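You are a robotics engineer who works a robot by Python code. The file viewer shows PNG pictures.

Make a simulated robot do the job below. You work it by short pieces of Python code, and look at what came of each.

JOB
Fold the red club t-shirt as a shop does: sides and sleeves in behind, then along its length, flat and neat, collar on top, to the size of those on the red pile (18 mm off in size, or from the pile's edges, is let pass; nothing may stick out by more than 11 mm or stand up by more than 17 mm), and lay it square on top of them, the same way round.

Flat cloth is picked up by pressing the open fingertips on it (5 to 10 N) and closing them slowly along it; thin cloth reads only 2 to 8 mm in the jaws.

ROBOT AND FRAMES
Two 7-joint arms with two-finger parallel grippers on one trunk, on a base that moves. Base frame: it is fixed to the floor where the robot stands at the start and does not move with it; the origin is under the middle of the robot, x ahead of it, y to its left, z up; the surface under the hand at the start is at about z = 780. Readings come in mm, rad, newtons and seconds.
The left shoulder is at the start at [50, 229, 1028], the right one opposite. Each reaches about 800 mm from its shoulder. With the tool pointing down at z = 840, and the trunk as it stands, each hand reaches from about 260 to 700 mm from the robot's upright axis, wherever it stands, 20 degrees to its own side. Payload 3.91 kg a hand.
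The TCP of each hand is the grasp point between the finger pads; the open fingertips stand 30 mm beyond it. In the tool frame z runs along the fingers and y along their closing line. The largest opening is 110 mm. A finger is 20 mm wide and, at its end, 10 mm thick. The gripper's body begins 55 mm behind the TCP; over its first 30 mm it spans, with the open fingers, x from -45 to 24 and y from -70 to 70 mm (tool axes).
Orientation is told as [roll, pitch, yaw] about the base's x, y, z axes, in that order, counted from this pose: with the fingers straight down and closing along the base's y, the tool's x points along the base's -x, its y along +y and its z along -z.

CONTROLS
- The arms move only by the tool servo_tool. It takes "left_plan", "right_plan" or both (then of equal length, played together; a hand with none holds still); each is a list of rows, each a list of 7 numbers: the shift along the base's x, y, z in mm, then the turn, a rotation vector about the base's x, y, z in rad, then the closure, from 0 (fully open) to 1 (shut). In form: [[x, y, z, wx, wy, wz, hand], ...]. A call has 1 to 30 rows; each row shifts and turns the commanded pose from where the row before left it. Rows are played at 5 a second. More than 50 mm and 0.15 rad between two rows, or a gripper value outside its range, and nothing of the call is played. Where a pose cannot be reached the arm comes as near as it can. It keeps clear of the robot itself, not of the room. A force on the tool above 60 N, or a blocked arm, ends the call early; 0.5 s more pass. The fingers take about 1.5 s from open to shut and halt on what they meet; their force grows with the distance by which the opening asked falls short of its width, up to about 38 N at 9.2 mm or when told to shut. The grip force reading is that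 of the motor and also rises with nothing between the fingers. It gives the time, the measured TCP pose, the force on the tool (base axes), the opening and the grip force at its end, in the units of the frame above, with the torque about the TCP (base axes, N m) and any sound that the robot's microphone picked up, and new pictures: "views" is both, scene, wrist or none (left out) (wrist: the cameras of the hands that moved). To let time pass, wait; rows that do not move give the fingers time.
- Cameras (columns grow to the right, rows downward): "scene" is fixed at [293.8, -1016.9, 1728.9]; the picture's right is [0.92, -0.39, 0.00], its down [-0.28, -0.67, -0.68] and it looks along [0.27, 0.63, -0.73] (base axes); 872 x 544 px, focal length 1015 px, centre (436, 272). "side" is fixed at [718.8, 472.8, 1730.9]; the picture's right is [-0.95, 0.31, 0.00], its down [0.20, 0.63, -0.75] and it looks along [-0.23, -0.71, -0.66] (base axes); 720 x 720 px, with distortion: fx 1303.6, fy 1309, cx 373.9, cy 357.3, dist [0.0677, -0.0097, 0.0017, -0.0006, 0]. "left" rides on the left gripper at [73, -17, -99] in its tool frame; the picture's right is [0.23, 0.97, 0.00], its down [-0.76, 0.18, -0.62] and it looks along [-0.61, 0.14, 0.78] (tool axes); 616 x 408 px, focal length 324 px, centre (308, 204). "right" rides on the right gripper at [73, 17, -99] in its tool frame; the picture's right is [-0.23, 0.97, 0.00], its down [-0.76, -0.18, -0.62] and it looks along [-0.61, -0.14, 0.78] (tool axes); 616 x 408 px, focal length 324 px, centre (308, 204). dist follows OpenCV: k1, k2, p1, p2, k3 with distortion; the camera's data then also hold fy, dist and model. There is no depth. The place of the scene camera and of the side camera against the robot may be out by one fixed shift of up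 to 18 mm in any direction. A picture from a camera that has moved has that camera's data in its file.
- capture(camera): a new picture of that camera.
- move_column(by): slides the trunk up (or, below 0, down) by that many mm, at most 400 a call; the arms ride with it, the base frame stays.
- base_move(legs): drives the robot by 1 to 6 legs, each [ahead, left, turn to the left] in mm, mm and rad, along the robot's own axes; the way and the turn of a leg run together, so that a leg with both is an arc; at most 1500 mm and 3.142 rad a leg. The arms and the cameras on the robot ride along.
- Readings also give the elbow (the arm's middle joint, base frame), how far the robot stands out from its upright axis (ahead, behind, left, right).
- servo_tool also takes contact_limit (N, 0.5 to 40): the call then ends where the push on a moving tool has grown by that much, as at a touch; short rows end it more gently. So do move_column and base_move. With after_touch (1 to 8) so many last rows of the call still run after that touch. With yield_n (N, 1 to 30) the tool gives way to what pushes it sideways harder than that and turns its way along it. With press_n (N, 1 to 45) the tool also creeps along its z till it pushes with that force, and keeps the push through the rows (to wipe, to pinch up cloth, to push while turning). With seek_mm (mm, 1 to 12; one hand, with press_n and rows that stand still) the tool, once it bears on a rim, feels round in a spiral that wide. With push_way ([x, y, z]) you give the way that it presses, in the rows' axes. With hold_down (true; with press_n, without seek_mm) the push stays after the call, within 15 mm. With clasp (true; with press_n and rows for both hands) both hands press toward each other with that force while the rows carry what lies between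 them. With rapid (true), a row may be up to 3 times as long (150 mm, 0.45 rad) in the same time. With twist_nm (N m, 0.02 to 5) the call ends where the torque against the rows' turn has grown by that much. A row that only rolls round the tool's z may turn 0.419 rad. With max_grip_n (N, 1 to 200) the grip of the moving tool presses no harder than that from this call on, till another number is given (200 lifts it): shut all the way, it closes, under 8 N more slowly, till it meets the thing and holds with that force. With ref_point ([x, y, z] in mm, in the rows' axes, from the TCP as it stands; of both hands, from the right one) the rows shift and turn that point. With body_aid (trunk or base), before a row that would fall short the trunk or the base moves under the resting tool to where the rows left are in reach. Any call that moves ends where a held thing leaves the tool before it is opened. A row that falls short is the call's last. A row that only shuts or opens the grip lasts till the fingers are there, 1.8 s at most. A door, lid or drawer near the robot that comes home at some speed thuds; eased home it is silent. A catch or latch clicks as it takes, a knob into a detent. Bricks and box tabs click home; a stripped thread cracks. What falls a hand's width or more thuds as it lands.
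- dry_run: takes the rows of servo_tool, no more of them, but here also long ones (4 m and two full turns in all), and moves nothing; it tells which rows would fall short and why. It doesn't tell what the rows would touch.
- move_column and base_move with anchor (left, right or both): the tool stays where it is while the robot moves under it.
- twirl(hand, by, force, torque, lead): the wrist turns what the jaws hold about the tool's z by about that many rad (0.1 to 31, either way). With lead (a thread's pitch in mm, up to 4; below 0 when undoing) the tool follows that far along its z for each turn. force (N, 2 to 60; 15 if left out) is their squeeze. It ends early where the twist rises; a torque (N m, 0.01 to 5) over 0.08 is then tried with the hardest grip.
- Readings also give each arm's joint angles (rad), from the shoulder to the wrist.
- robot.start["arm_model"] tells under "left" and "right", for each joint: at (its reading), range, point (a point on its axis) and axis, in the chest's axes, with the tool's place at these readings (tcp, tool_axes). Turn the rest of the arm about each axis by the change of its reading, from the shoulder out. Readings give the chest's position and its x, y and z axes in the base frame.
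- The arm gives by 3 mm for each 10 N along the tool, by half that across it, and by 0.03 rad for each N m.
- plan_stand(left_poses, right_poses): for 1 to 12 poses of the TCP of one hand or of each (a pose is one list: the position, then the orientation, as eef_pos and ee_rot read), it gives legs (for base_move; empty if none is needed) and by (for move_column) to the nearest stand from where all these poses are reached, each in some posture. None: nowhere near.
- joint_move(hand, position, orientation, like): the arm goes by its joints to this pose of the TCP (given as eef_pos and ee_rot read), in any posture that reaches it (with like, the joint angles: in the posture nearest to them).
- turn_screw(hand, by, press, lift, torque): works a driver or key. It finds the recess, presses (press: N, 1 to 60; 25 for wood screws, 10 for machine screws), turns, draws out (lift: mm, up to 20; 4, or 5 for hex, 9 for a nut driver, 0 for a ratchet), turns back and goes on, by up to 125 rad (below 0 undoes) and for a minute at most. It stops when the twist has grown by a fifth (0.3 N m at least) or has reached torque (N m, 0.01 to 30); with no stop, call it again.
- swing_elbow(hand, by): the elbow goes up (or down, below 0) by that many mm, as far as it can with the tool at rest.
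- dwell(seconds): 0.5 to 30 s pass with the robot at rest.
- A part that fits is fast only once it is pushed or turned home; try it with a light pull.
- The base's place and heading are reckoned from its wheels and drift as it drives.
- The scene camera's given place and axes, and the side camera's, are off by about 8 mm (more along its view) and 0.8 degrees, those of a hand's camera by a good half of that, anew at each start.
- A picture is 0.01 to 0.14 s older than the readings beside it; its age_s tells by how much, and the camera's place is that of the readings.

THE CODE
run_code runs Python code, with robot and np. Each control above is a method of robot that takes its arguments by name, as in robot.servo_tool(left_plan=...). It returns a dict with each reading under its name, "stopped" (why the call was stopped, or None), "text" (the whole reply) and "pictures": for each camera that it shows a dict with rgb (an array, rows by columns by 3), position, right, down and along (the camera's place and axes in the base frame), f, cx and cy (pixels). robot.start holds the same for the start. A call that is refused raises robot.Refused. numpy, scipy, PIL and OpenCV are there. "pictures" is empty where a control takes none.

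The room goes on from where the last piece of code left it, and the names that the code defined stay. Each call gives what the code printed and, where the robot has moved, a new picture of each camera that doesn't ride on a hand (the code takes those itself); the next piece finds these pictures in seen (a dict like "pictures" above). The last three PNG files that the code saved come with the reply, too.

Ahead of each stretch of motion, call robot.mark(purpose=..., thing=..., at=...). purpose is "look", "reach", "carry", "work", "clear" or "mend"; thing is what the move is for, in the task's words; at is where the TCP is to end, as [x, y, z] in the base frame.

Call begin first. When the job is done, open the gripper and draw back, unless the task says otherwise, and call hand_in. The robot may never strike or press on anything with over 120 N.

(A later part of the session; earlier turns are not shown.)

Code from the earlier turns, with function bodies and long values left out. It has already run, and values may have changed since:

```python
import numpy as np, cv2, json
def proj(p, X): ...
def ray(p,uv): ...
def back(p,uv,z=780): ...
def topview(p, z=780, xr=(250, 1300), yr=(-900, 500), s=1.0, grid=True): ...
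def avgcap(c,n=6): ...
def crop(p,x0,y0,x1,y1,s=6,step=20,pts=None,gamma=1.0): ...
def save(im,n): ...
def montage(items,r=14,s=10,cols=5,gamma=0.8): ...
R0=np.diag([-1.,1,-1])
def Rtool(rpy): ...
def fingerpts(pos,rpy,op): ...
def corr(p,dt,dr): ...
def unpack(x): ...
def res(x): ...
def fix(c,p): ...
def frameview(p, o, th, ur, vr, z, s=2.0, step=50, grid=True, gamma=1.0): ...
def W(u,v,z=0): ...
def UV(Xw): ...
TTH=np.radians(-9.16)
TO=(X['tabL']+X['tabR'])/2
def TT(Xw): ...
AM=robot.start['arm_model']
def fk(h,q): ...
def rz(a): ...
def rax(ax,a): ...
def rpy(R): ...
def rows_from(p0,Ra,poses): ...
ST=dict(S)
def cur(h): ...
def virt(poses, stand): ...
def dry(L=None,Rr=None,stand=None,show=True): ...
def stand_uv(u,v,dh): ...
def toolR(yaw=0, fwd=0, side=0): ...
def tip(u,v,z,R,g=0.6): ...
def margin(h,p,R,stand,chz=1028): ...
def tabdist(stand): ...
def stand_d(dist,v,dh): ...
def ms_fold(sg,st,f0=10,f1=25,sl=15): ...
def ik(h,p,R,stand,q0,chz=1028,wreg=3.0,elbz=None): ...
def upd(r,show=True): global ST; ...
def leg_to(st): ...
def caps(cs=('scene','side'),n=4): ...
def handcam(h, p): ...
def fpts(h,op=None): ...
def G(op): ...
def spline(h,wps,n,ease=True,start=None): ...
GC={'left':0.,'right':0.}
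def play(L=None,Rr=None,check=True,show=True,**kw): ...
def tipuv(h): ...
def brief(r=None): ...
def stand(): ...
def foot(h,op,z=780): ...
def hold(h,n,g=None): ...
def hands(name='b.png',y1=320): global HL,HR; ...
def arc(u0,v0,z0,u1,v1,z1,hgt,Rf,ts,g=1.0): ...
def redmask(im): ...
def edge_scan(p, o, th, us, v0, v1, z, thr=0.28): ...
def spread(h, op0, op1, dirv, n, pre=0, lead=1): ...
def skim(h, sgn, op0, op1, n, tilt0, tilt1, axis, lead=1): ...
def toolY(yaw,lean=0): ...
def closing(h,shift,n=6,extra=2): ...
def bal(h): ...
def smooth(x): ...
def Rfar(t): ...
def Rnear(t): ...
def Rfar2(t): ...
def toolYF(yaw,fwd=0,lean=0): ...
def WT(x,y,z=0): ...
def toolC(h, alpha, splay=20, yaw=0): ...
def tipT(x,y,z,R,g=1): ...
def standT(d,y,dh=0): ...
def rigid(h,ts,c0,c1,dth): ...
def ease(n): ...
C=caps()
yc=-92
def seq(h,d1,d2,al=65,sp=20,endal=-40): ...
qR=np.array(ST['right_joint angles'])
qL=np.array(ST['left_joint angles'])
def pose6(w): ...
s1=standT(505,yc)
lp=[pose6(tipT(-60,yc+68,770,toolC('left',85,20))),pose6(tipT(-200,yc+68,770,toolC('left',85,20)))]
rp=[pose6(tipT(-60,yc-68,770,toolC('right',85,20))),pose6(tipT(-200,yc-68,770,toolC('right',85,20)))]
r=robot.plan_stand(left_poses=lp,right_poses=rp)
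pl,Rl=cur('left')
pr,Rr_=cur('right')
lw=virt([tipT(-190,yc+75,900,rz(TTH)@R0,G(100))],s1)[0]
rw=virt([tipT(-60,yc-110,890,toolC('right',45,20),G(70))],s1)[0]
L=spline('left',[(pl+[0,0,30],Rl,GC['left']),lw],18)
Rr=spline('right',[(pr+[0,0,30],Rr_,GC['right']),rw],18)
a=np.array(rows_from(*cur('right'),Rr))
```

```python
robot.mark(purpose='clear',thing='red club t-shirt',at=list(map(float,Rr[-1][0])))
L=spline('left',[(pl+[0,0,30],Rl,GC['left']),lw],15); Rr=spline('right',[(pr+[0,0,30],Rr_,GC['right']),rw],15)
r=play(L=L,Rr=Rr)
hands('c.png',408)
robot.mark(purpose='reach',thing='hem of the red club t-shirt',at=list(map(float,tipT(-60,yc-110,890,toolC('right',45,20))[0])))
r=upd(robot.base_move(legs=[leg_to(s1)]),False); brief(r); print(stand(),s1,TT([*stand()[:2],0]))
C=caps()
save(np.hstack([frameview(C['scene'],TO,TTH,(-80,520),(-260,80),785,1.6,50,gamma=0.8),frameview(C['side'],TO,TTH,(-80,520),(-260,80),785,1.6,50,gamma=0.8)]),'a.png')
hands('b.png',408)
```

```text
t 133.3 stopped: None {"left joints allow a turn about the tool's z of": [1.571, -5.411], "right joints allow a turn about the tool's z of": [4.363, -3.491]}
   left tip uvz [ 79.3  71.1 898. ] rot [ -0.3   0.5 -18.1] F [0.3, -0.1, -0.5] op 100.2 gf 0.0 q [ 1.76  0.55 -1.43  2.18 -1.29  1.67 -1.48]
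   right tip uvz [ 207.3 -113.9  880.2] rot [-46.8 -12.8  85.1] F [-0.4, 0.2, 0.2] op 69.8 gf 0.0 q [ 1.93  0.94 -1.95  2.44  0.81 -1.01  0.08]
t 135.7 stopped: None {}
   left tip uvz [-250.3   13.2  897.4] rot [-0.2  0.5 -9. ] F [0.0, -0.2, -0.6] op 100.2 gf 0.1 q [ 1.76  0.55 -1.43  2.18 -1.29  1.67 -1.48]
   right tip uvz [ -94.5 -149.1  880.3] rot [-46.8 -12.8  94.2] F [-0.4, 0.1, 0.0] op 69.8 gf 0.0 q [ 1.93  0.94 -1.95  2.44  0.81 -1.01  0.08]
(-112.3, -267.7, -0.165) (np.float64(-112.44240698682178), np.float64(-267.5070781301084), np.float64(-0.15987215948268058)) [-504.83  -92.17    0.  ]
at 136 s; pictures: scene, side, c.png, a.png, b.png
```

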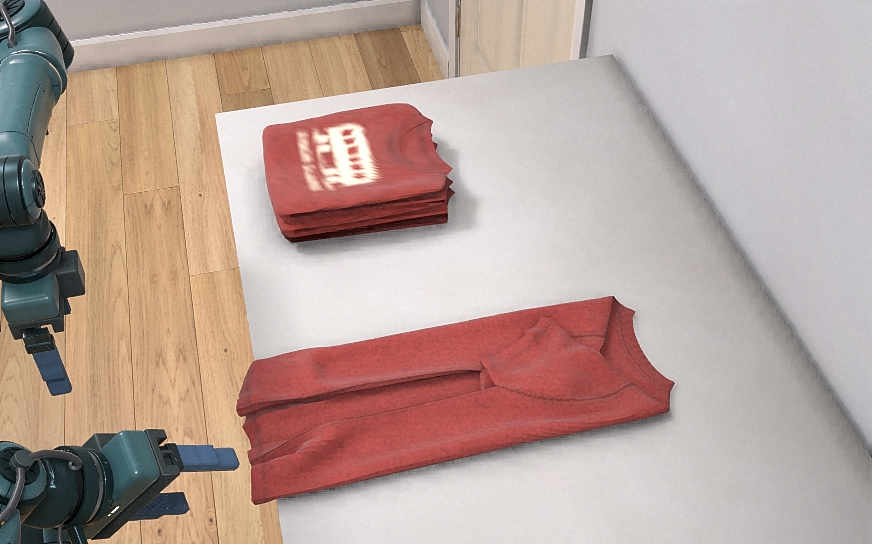

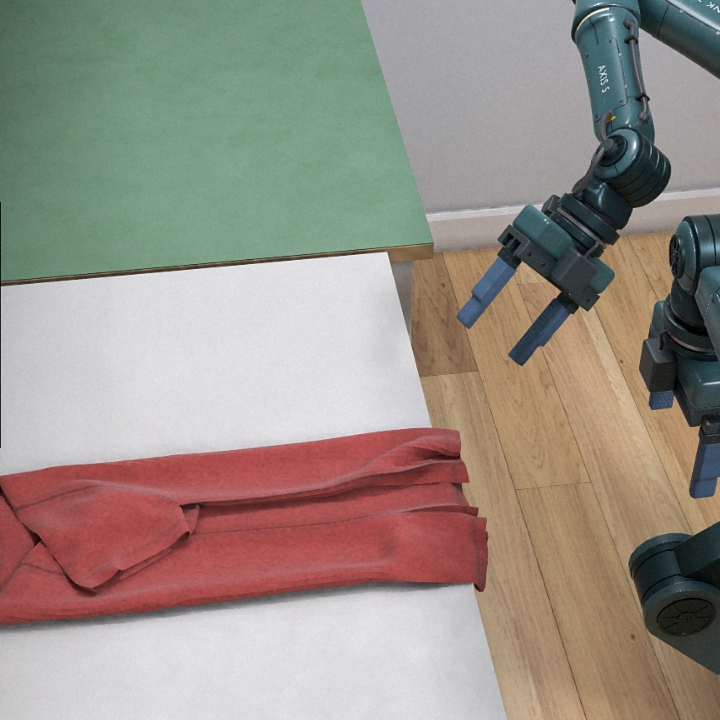

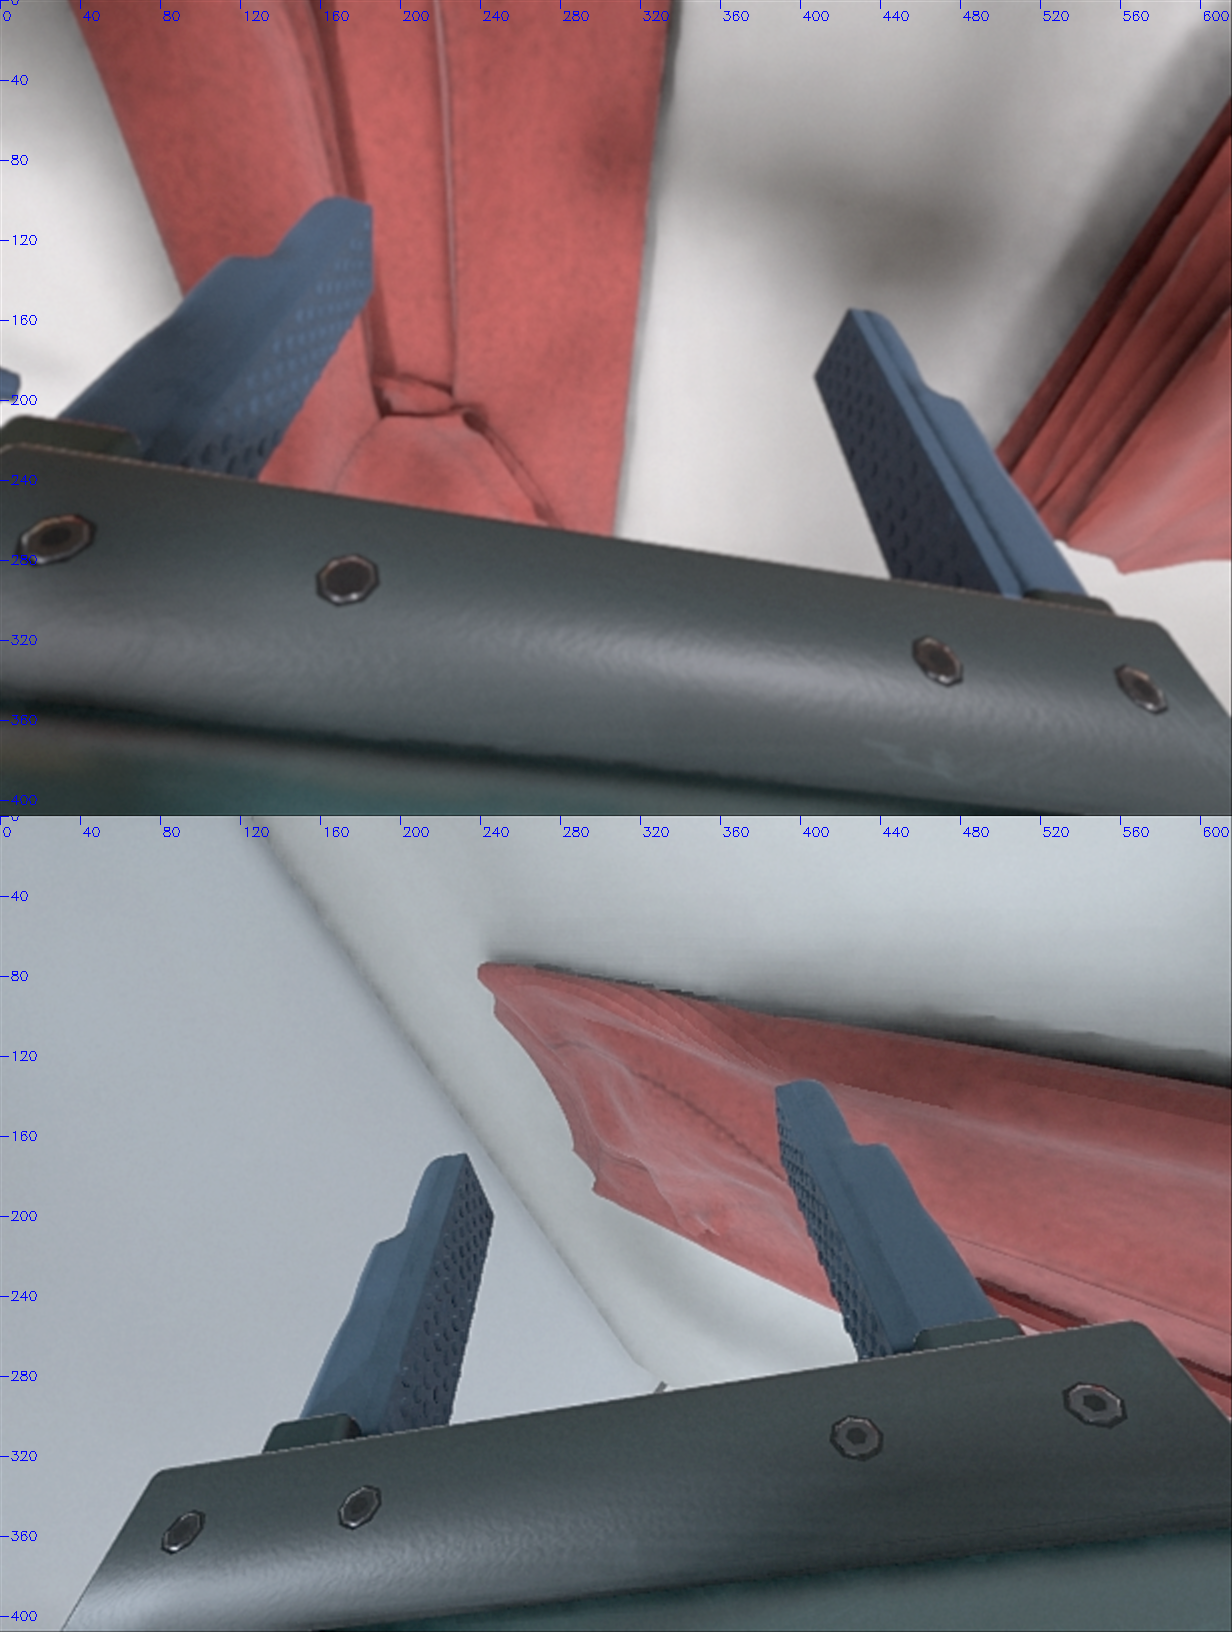

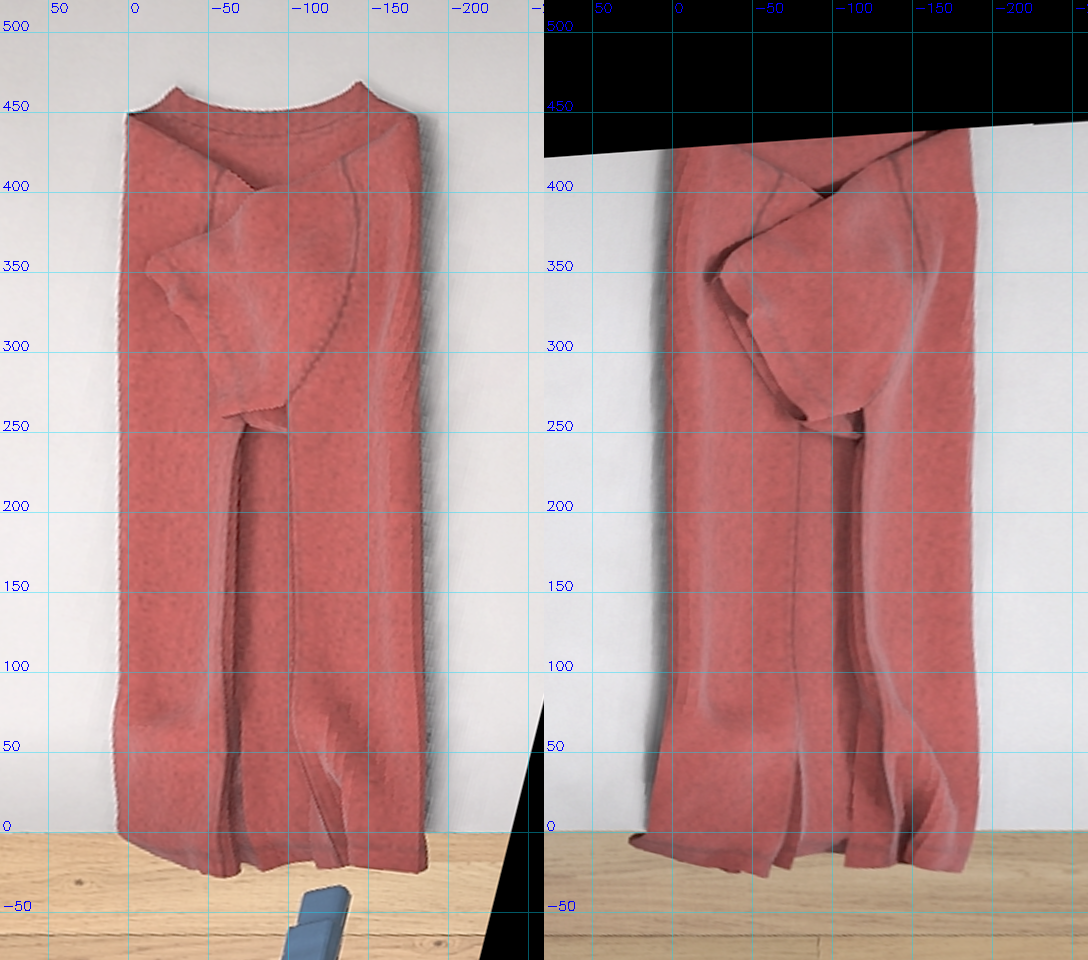

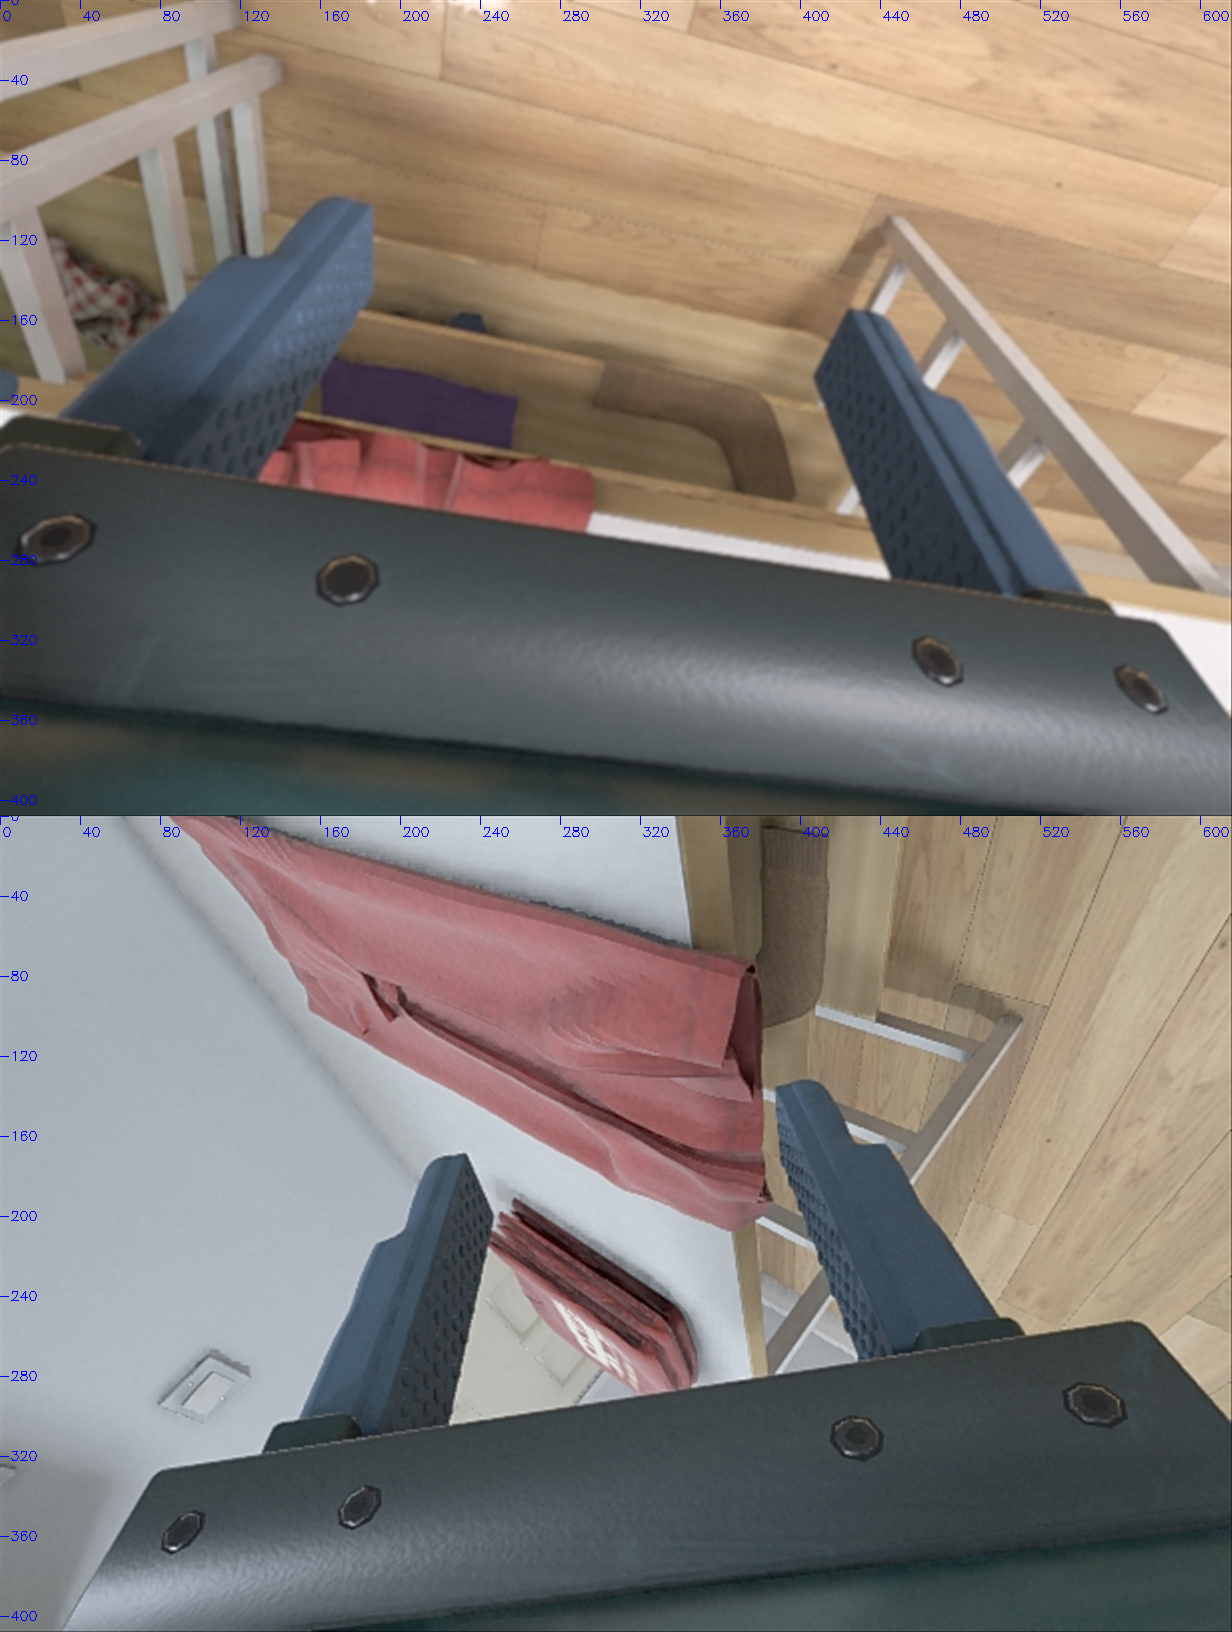

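```python
C=caps(n=6)
edge=np.array([WT(0,y,780) for y in range(-260,100,20)]); edge2=np.array([WT(0,y,755) for y in range(-260,100,20)])
save(np.hstack([crop(C['scene'],215,340,335,520,6,20,gamma=0.7,pts=proj(C['scene'],edge)),crop(C['side'],400,420,520,600,6,20,gamma=0.7,pts=proj(C['side'],edge))]),'a.png')
HL=handcam('left',avgcap('left',6)); HR=handcam('right',avgcap('right',6))
save(crop(HL,110,180,330,290,7,20,gamma=0.8,pts=np.vstack([proj(HL,edge),proj(HL,edge2)])),'b.png')
save(crop(HR,300,40,420,240,6,20,gamma=0.8,pts=np.vstack([proj(HR,edge),proj(HR,edge2)])),'c.png')
print(TT(HL['position']),TT(HR['position']))
```

```text
[-259.47  -31.89 1023.73] [-142.97 -318.35  939.96]
at 136 s; pictures: a.png, b.png, c.png
```

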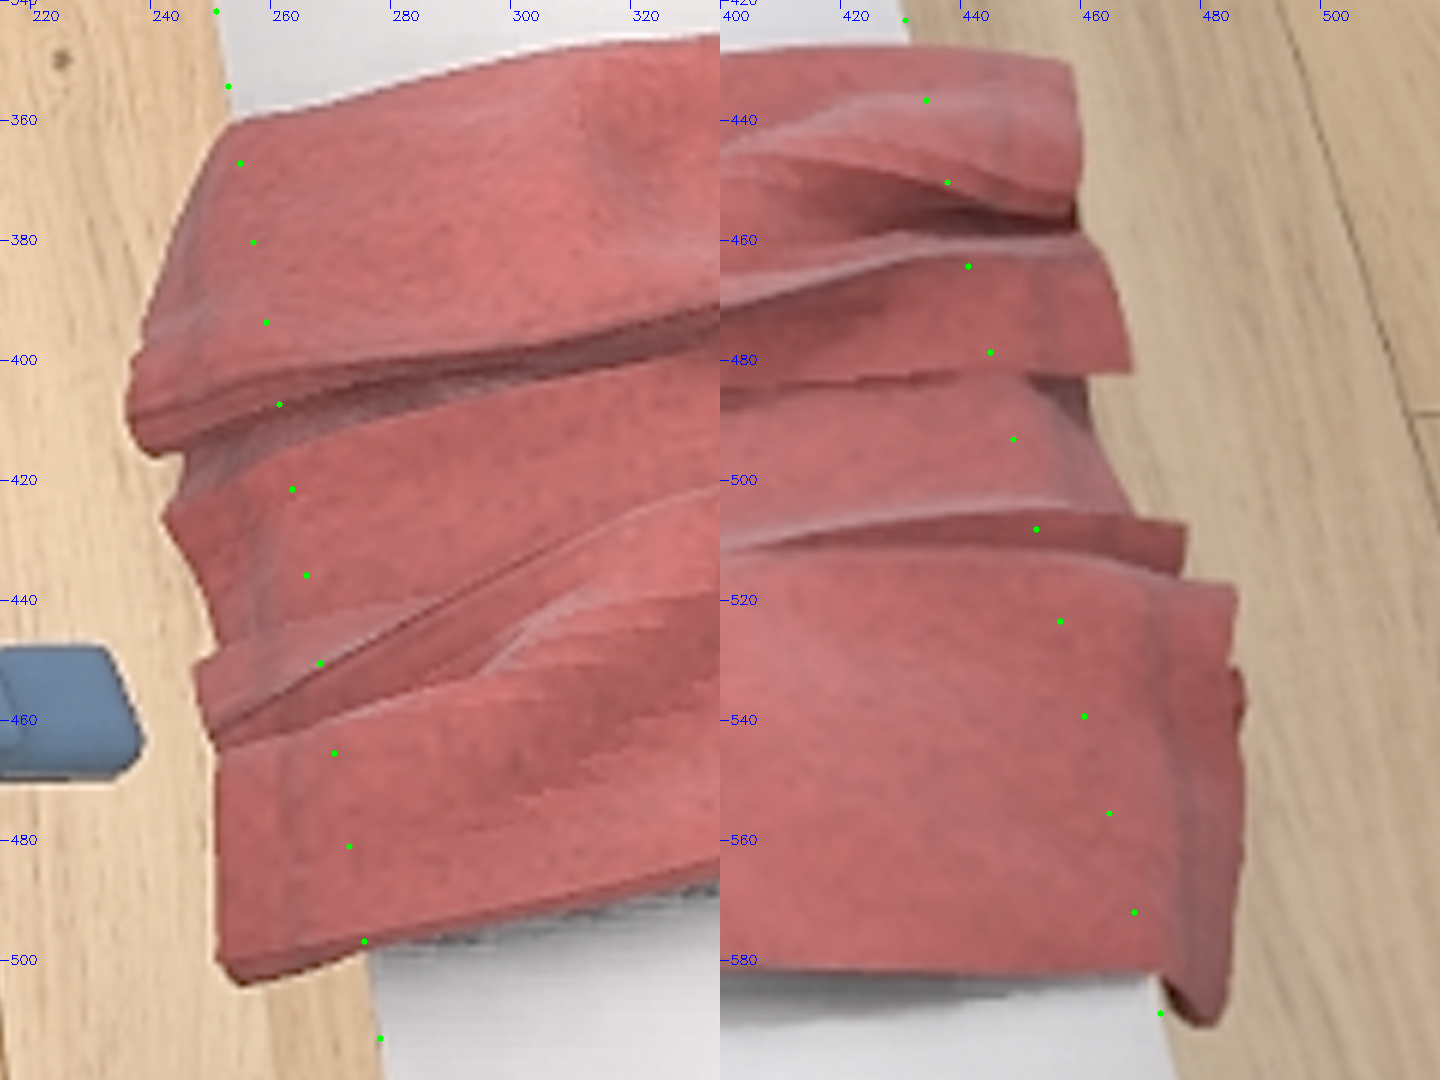

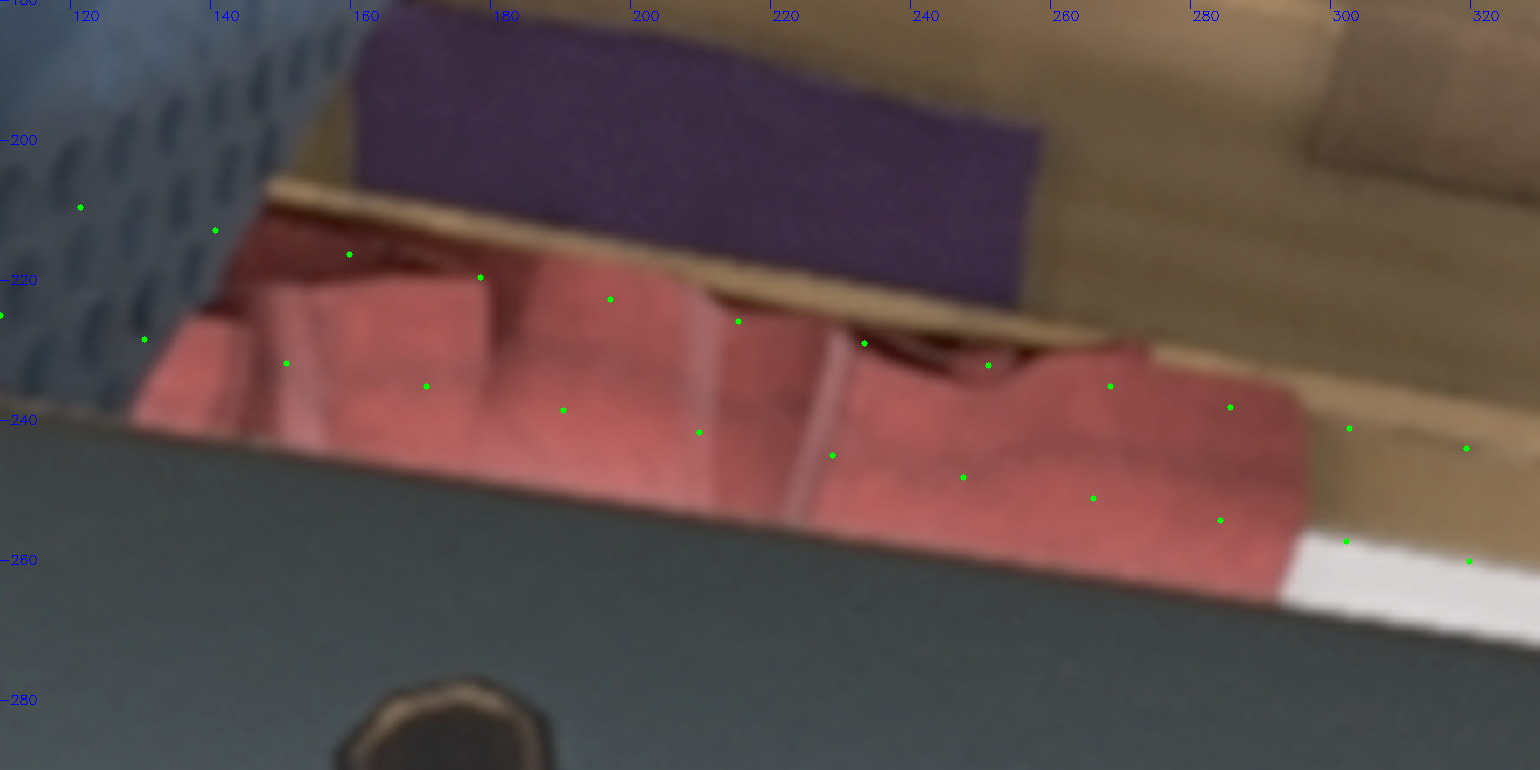

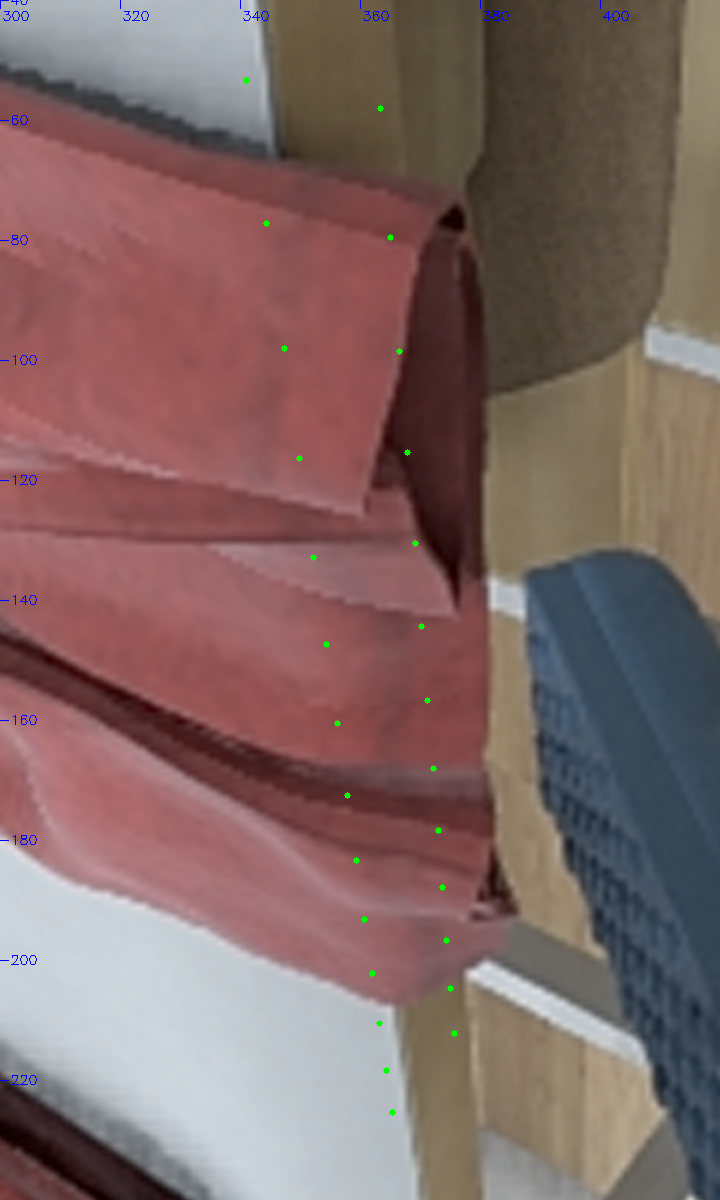

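```python
def tri(obs):
    A=np.zeros((3,3));b=np.zeros(3);L_=[]
    for p,uv in obs:
        o=np.array(p['position'],float); X=back(p,np.array(uv,float),700.); d=np.ravel(X)-o; d/=np.linalg.norm(d)
        M=np.eye(3)-np.outer(d,d); A+=M; b+=M@o; L_.append((o,d))
    X=np.linalg.solve(A,b)
    return X,[round(float(np.linalg.norm(np.cross(X-o,d))),1) for o,d in L_]
for nm,obs in dict(Lcorner=[(C['side'],(482,590.5)),(HL,(295.5,237))],
   Lflapin=[(C['side'],(477.5,507.5)),(C['scene'],(240,416)),(HL,(213,224))],
   mid=[(C['side'],(468.5,505)),(C['scene'],(242,426)),(HL,(209,221))],
   Rflapin=[(C['side'],(468.5,482)),(C['scene'],(247.5,451)),(HL,(179.5,220)),(HR,(376,142))],
   Rcorner=[(C['side'],(458,431)),(C['scene'],(253,503)),(HR,(376,74))],
   L2=[(C['side'],(487.5,556)),(HL,(273,229))]).items():
    X,e=tri(obs); print(nm,TT(X).round(1),e)
s1=stand()
qL=np.array(ST['left_joint angles'])
tgtL=tipT(-75,yc+66,795,toolC('left',80,20))
q1,e,_=ik('left',tgtL[0],tgtL[1],s1,[1.6,.37,-2.5,2.2,-.45,-1.6,.83],wreg=1.0); print(q1.round(2),e)
Q=rz(s1[2]); o=np.array([s1[0],s1[1],1028])
for t in np.linspace(0,1,11):
    p,R,pts=fk('left',qL+(q1-qL)*t); p=Q@p+o; R=Q@R
    print(round(t,1),'tip',TT(p+30*R[:,2]).round(),'cam',TT(p+R@np.array([110,-17,-99])).round(),'z',(rz(-TTH)@R[:,2]).round(2),'wrist',TT(Q@pts[5]+o).round())
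pr,Rr_=cur('right'); print('right tip',TT(pr+30*Rr_[:,2]).round())
```

```text
Lcorner [-11.4   9.2 762.3] [0.1, 0.1]
Lflapin [-25.5 -74.3 784.2] [2.1, 4.3, 4.9]
mid [-22.  -82.3 777.4] [5.6, 4.2, 3.7]
Rflapin [ -24.4 -110.6  781.1] [2.4, 4.6, 0.3, 6.3]
Rcorner [ -26.9 -179.3  782.8] [2.7, 4.2, 6.3]
L2 [-24.1 -19.6 772.3] [2.8, 2.8]
[ 1.63  0.39 -2.54  2.33 -0.44 -1.66  0.77] 0.0007900775404272205
0.0 tip [-191.  -18.  899.] cam [-301.  -35. 1029.] z [-0.01 -0.   -1.  ] wrist [-190.  -18. 1119.]
0.1 tip [-230.  -74.  874.] cam [-306.  -84. 1026.] z [-0.19 -0.23 -0.96] wrist [-189.  -24. 1084.]
0.2 tip [-263. -124.  865.] cam [-296. -124. 1032.] z [-0.33 -0.44 -0.84] wrist [-191.  -28. 1049.]
0.3 tip [-280. -167.  868.] cam [-266. -151. 1037.] z [-0.39 -0.63 -0.67] wrist [-195.  -28. 1015.]
0.4 tip [-278. -200.  874.] cam [-221. -160. 1029.] z [-0.35 -0.8  -0.49] wrist [-202.  -25.  982.]
0.5 tip [-256. -221.  876.] cam [-171. -147. 1004.] z [-0.2  -0.92 -0.34] wrist [-211.  -19.  951.]
0.6 tip [-218. -224.  869.] cam [-129. -112.  962.] z [ 0.02 -0.97 -0.24] wrist [-222.  -10.  922.]
0.7 tip [-172. -205.  852.] cam [-106.  -60.  912.] z [ 0.28 -0.94 -0.19] wrist [-234.    1.  895.]
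0.8 tip [-128. -164.  829.] cam [-105.    1.  863.] z [ 0.55 -0.82 -0.19] wrist [-248.   15.  870.]
0.9 tip [ -93. -102.  807.] cam [-126.   64.  821.] z [ 0.77 -0.61 -0.19] wrist [-263.   31.  849.]
1.0 tip [-75. -26. 795.] cam [-160.  121.  793.] z [ 0.93 -0.34 -0.16] wrist [-279.   49.  831.]
right tip [ -64. -203.  880.]
at 136 s; pictures: none, as the robot has not moved
```

```python
def handpts(p,R,op,h):
    sg=-1 if h=='left' else 1
    P=[[x,s*(op/2+d),z] for x in(-10,10) for s in(-1,1) for d in(0,12) for z in(30,0,-30)]
    P+=[[x,y,z] for x in(-45,-10,24) for y in(-70,-35,0,35,70) for z in(-55,-85)]
    P+=[[45*np.cos(a),45*np.sin(a),z] for a in np.linspace(0,6.28,8,endpoint=False) for z in(-120,-160,-200)]
    P+=[[x,sg*17+y,z] for x in(73,135) for y in(-20,20) for z in(-99,-150)]
    return p+np.array(P,float)@R.T
from scipy.spatial.distance import cdist
RP=handpts(*cur('right'),70,'right')
def jpath(q1,show=False):
    md=1e9;mt=1e9;Lp=0;last=None
    for t in np.linspace(0,1,21):
        p,R,pts=fk('left',qL+(q1-qL)*t); p=Q@p+o; R=Q@R
        P=handpts(p,R,100,'left'); md=min(md,cdist(P,RP).min())
        T=np.array([TT(x) for x in P]); dd=np.hypot(np.maximum(-T[:,0]-30,0),np.maximum(T[:,2]-800,0)); mt=min(mt,dd.min())
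        if last is not None: Lp+=np.linalg.norm(p-last)
        last=p
        if show and round(t*20)%2==0: print(round(t,1),'tip',TT(p+30*R[:,2]).round(),'z',(rz(-TTH)@R[:,2]).round(2))
    return round(md),round(mt),round(Lp)
for (x,y,z,al,sp) in[(-70,20,880,45,20),(-70,20,880,45,0),(-90,30,860,40,10),(-80,40,850,55,10),(-80,60,830,65,10),(-100,0,860,35,15),(-80,0,850,45,10)]:
    w=tipT(x,y,z,toolC('left',al,sp))
    for q0 in([2.3,.37,-2.5,2.26,.5,-.6,.8],[1.9,.9,-1.95,2.4,.8,-1,.1]):
        q1,e,elb=ik('left',w[0],w[1],s1,q0,wreg=1.0); print((x,y,z,al,sp),q1.round(2),round(e),jpath(q1))
```

```text
(-70, 20, 880, 45, 20) [ 2.47  0.67 -2.57  2.46  0.6  -0.66  0.58] 0 (37, 84, 448)
(-70, 20, 880, 45, 20) [ 1.93  0.99 -1.96  2.46  0.8  -0.99  0.06] 0 (35, 84, 539)
(-70, 20, 880, 45, 0) [ 2.59  0.21 -2.51  2.41  0.98 -0.83  0.76] 0 (5, 88, 569)
(-70, 20, 880, 45, 0) [ 1.99  0.64 -1.94  2.41  0.93 -1.43  0.3 ] 0 (5, 85, 629)
(-90, 30, 860, 40, 10) [ 2.52  0.48 -2.57  2.49  0.8  -0.75  0.65] 0 (19, 93, 501)
(-90, 30, 860, 40, 10) [ 1.95  0.86 -1.97  2.49  0.89 -1.2   0.17] 0 (19, 92, 584)
(-80, 40, 850, 55, 10) [ 2.27  0.51 -2.57  2.51  0.34 -1.1   0.82] 15 (14, 65, 502)
(-80, 40, 850, 55, 10) [ 1.99  0.77 -2.27  2.51  0.38 -1.23  0.47] 15 (17, 63, 523)
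(-80, 60, 830, 65, 10) [ 1.95  0.68 -2.57  2.51 -0.08 -1.38  0.73] 16 (21, 56, 489)
(-80, 60, 830, 65, 10) [ 1.66  0.91 -2.24  2.51 -0.1  -1.35  0.41] 16 (14, 47, 493)
(-100, 0, 860, 35, 15) [ 2.56  0.4  -2.57  2.45  0.86 -0.57  0.68] 0 (17, 91, 482)
(-100, 0, 860, 35, 15) [ 1.94  0.82 -1.93  2.45  1.01 -1.12  0.16] 0 (20, 91, 580)
(-80, 0, 850, 45, 10) [ 2.42  0.31 -2.52  2.46  0.65 -0.87  0.88] 0 (8, 85, 515)
(-80, 0, 850, 45, 10) [ 1.86  0.72 -1.96  2.46  0.72 -1.29  0.31] 0 (6, 80, 580)
at 136 s; pictures: none, as the robot has not moved
```

```python
res=[]
for x in(-70,-40):
 for y in(0,30):
  for z in(870,910):
   for al in(35,45):
    for sp in(25,35):
        w=tipT(x,y,z,toolC('left',al,sp))
        q1,e,elb=ik('left',w[0],w[1],s1,[2.3,.7,-2.4,2.3,.6,-.6,.5],wreg=1.0)
        if e<1: res.append(((x,y,z,al,sp),q1.round(2).tolist(),jpath(q1)))
for r_ in sorted(res,key=lambda a:-a[2][0])[:22]: print(r_)
```

```text
((-70, 30, 910, 45, 35), [2.49, 1.03, -2.57, 2.4, 0.9, -0.36, -0.02], (75, 100, 423))
((-70, 30, 870, 45, 35), [2.33, 1.03, -2.57, 2.4, 0.54, -0.37, 0.22], (74, 78, 381))
((-40, 30, 870, 45, 35), [2.32, 0.95, -2.57, 2.29, 0.53, -0.29, 0.27], (69, 51, 390))
((-40, 30, 910, 45, 35), [2.46, 0.95, -2.57, 2.3, 0.93, -0.28, -0.03], (69, 80, 439))
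((-70, 0, 910, 45, 35), [2.48, 0.86, -2.55, 2.41, 0.62, -0.37, 0.38], (68, 100, 391))
((-70, 30, 870, 35, 35), [2.4, 0.97, -2.57, 2.32, 1.21, -0.31, -0.24], (63, 86, 474))
((-70, 30, 910, 45, 25), [2.56, 0.85, -2.57, 2.45, 0.8, -0.54, 0.27], (61, 102, 442))
((-70, 0, 870, 45, 35), [2.25, 0.92, -2.47, 2.4, 0.44, -0.45, 0.41], (60, 78, 385))
((-70, 30, 910, 35, 35), [2.37, 1.07, -2.36, 2.31, 1.51, -0.49, -0.5], (60, 109, 533))
((-70, 0, 910, 35, 35), [2.53, 0.8, -2.57, 2.31, 1.33, -0.27, -0.15], (57, 109, 481))
((-70, 0, 870, 35, 35), [2.39, 0.8, -2.57, 2.32, 0.88, -0.27, 0.2], (56, 86, 427))
((-70, 30, 870, 45, 25), [2.38, 0.86, -2.55, 2.45, 0.55, -0.6, 0.41], (56, 79, 423))
((-40, 0, 910, 45, 35), [2.45, 0.8, -2.55, 2.3, 0.62, -0.29, 0.39], (56, 80, 401))
((-40, 30, 910, 35, 35), [2.24, 1.05, -2.24, 2.2, 1.58, -0.51, -0.61], (55, 90, 568))
((-40, 30, 910, 45, 25), [2.52, 0.8, -2.57, 2.34, 0.82, -0.47, 0.24], (54, 81, 456))
((-70, 30, 870, 35, 25), [2.46, 0.81, -2.57, 2.36, 1.03, -0.46, 0.1], (53, 87, 476))
((-40, 0, 870, 45, 35), [2.24, 0.86, -2.46, 2.29, 0.47, -0.37, 0.4], (53, 51, 398))
((-70, 30, 910, 35, 25), [2.55, 0.86, -2.49, 2.35, 1.35, -0.52, -0.15], (52, 111, 519))
((-40, 30, 870, 35, 35), [2.37, 0.89, -2.57, 2.21, 1.38, -0.24, -0.38], (52, 60, 509))
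((-40, 30, 870, 45, 25), [2.36, 0.81, -2.55, 2.35, 0.57, -0.52, 0.39], (49, 53, 436))
((-40, 0, 870, 35, 35), [2.37, 0.75, -2.57, 2.21, 1.02, -0.2, 0.07], (44, 60, 458))
((-40, 30, 870, 35, 25), [2.43, 0.75, -2.57, 2.25, 1.13, -0.4, 0.01], (44, 62, 499))
at 136 s; pictures: none, as the robot has not moved
```

```python
w=tipT(-70,10,865,toolC('left',50,33))
q1,e,elb=ik('left',w[0],w[1],s1,[2.25,.9,-2.47,2.4,.44,-.45,.4],wreg=1.0); print(q1.round(2),e,jpath(q1))
robot.mark(purpose='reach',thing='hem of the red club t-shirt',at=list(map(float,w[0])))
r=upd(robot.joint_move(hand='left',position=list(map(float,w[0])),orientation=list(map(float,rpy(w[1]))),like=list(map(float,q1))),False); brief(r)
def tipTT(h): p,R=cur(h); return TT(p+30*R[:,2])
print(tipTT('left'),tipTT('right'))
yl,yr=-27,-157
L=spline('left',[tipT(-68,yl+8,805,toolC('left',76,23),G(78)),tipT(-42,yl,778,toolC('left',86,20),G(72))],10)
Rr=spline('right',[tipT(-68,yr-8,810,toolC('right',76,20),G(72)),tipT(-42,yr,783,toolC('right',86,20),G(72))],10)
for h,ps in(('left',L),('right',Rr)):
    a=np.array(rows_from(*cur(h),ps)); print(np.linalg.norm(a[:,:3],axis=1).max(),np.linalg.norm(a[:,3:6],axis=1).max())
dry(L,Rr)
hands('b.png',408)
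```

```text
[ 2.17  0.98 -2.44  2.44  0.29 -0.56  0.42] 0.0025361741423625505 (58, 72, 381)
t 139.0 stopped: None {}
   left tip uvz [-134.8   60.4  864.9] rot [  54.7  -20.8 -125.5] F [-0.6, 0.2, 0.0] op 100.2 gf 0.0 q [ 2.14  1.   -2.39  2.44  0.35 -0.56  0.35]
   right tip uvz [ -94.9 -149.1  880.3] rot [-46.8 -12.8  94.2] F [-0.3, 0.0, 0.1] op 69.8 gf 0.1 q [ 1.94  0.94 -1.95  2.44  0.81 -1.01  0.08]
[-70.87  10.4  864.88] [ -64.41 -202.84  880.28]
14.770194275933303 0.08346115219314898
16.382419576668585 0.08812640199882434
every row is in reach
at 139 s; pictures: scene, side, b.png
```

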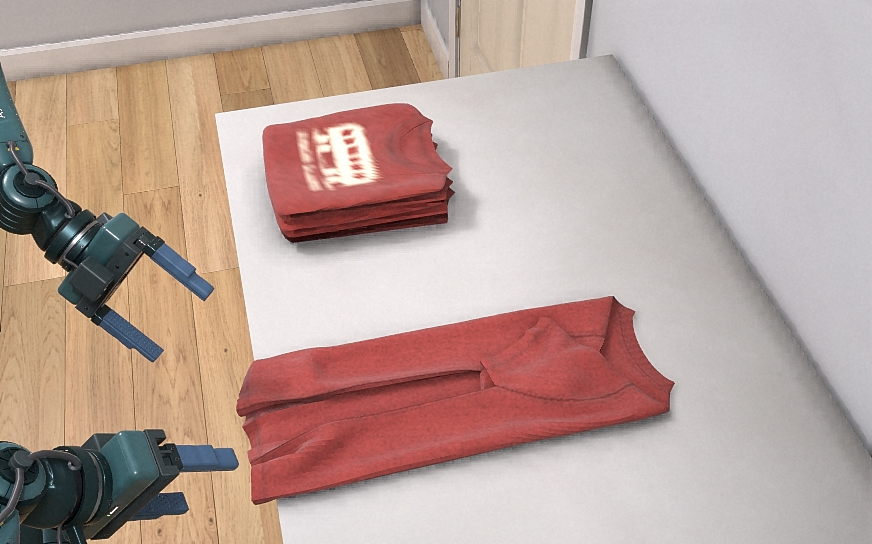

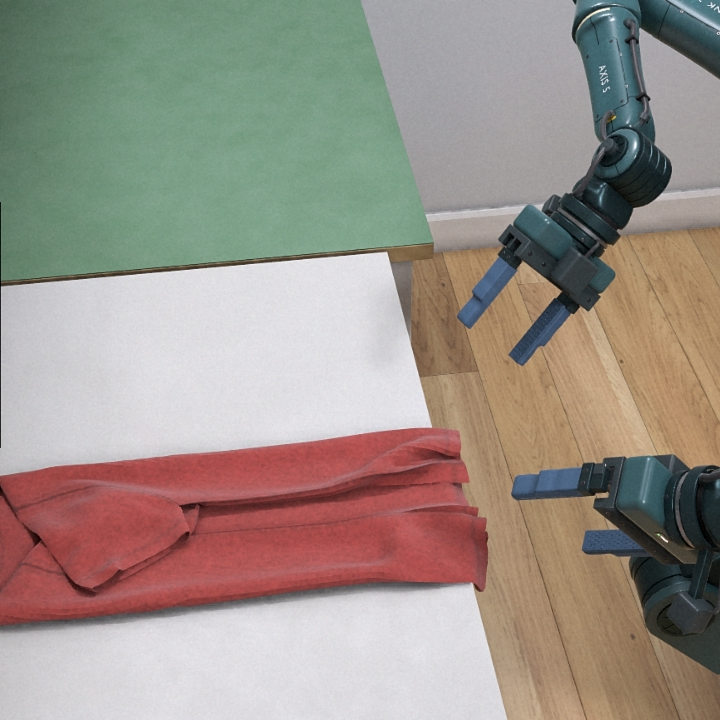

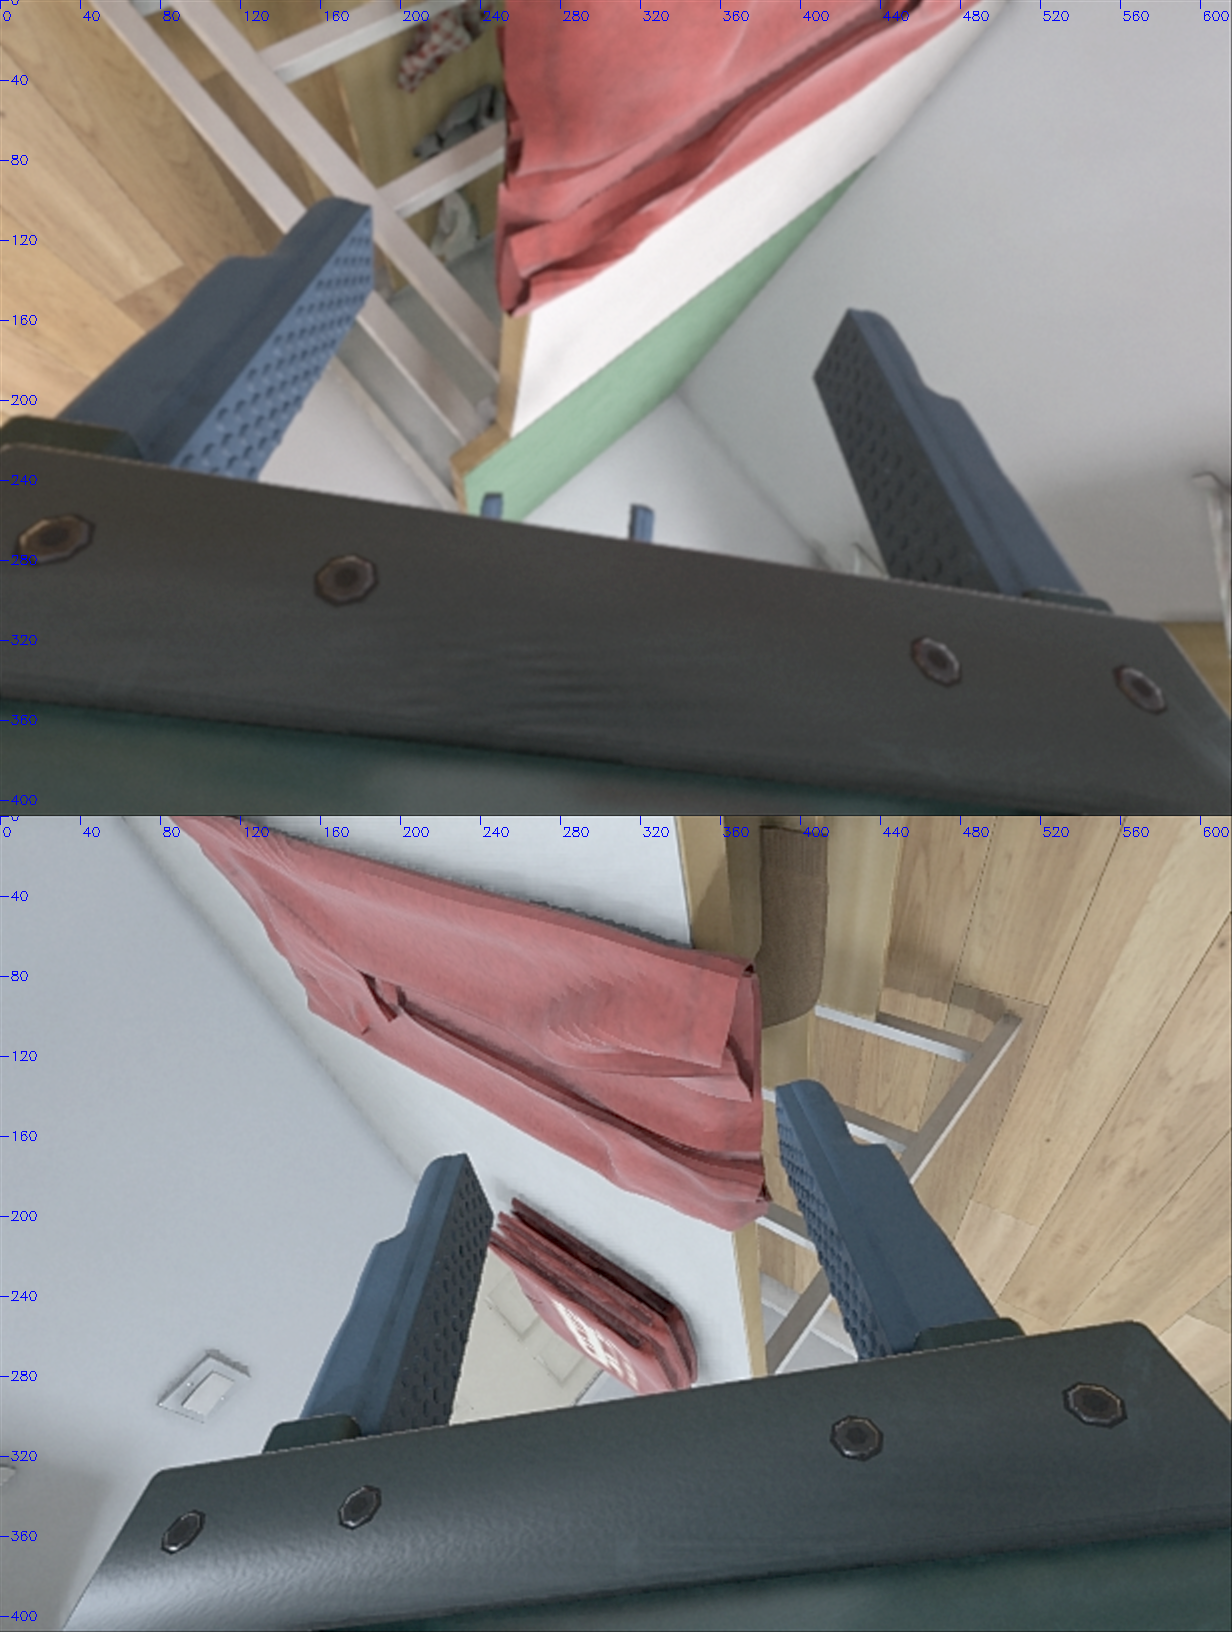

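```python
robot.mark(purpose='reach',thing='hem of the red club t-shirt',at=list(map(float,L[-1][0])))
r=play(L=L,Rr=Rr)
print(tipTT('left'),tipTT('right'))
C=caps(n=6)
HL=handcam('left',avgcap('left',6)); HR=handcam('right',avgcap('right',6))
def fcorners(h,op=None):
    p,R=cur(h); op=ST[h+'_opening'] if op is None else op
    return np.array([p+R@np.array([x,s*(op/2+d),30]) for s in(-1,1) for d in(0,10) for x in(-10,10)])
FC=np.vstack([fcorners('left'),fcorners('right')])
edge=np.array([WT(0,y,780) for y in range(-300,160,20)]); edge2=np.array([WT(0,y,755) for y in range(-300,160,20)])
save(np.hstack([crop(C['scene'],190,330,320,520,6,20,gamma=0.7,pts=proj(C['scene'],np.vstack([edge,FC]))),crop(C['side'],410,410,540,600,6,20,gamma=0.7,pts=proj(C['side'],np.vstack([edge,FC])))]),'a.png')
save(crop(HL,140,0,480,280,4,20,gamma=0.8,pts=proj(HL,np.vstack([edge,edge2,FC]))),'b.png')
save(crop(HR,140,0,480,280,4,20,gamma=0.8,pts=proj(HR,np.vstack([edge,edge2,FC]))),'c.png')
```

```text
t 141.5 stopped: None {"left joints allow a turn about the tool's z of": [3.665, -4.363], "right joints allow a turn about the tool's z of": [4.363, -3.665]}
   left tip uvz [-100.    27.2  777.6] rot [  86.3   -1.1 -119.1] F [-1.3, 0.5, -0.9] op 72.3 gf 0.1 q [ 1.29  0.62 -2.21  2.15 -0.71 -1.42  0.5 ]
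   right tip uvz [ -80.3 -100.1  782.8] rot [-86.1  -1.4 100.7] F [-0.6, -0.2, -0.1] op 72.6 gf 0.1 q [ 1.25  0.65 -2.14  2.16 -0.71 -1.39  0.45]
[-41.71 -27.92 777.56] [ -42.25 -156.73  782.77]
at 142 s; pictures: scene, side, a.png, b.png, c.png
```

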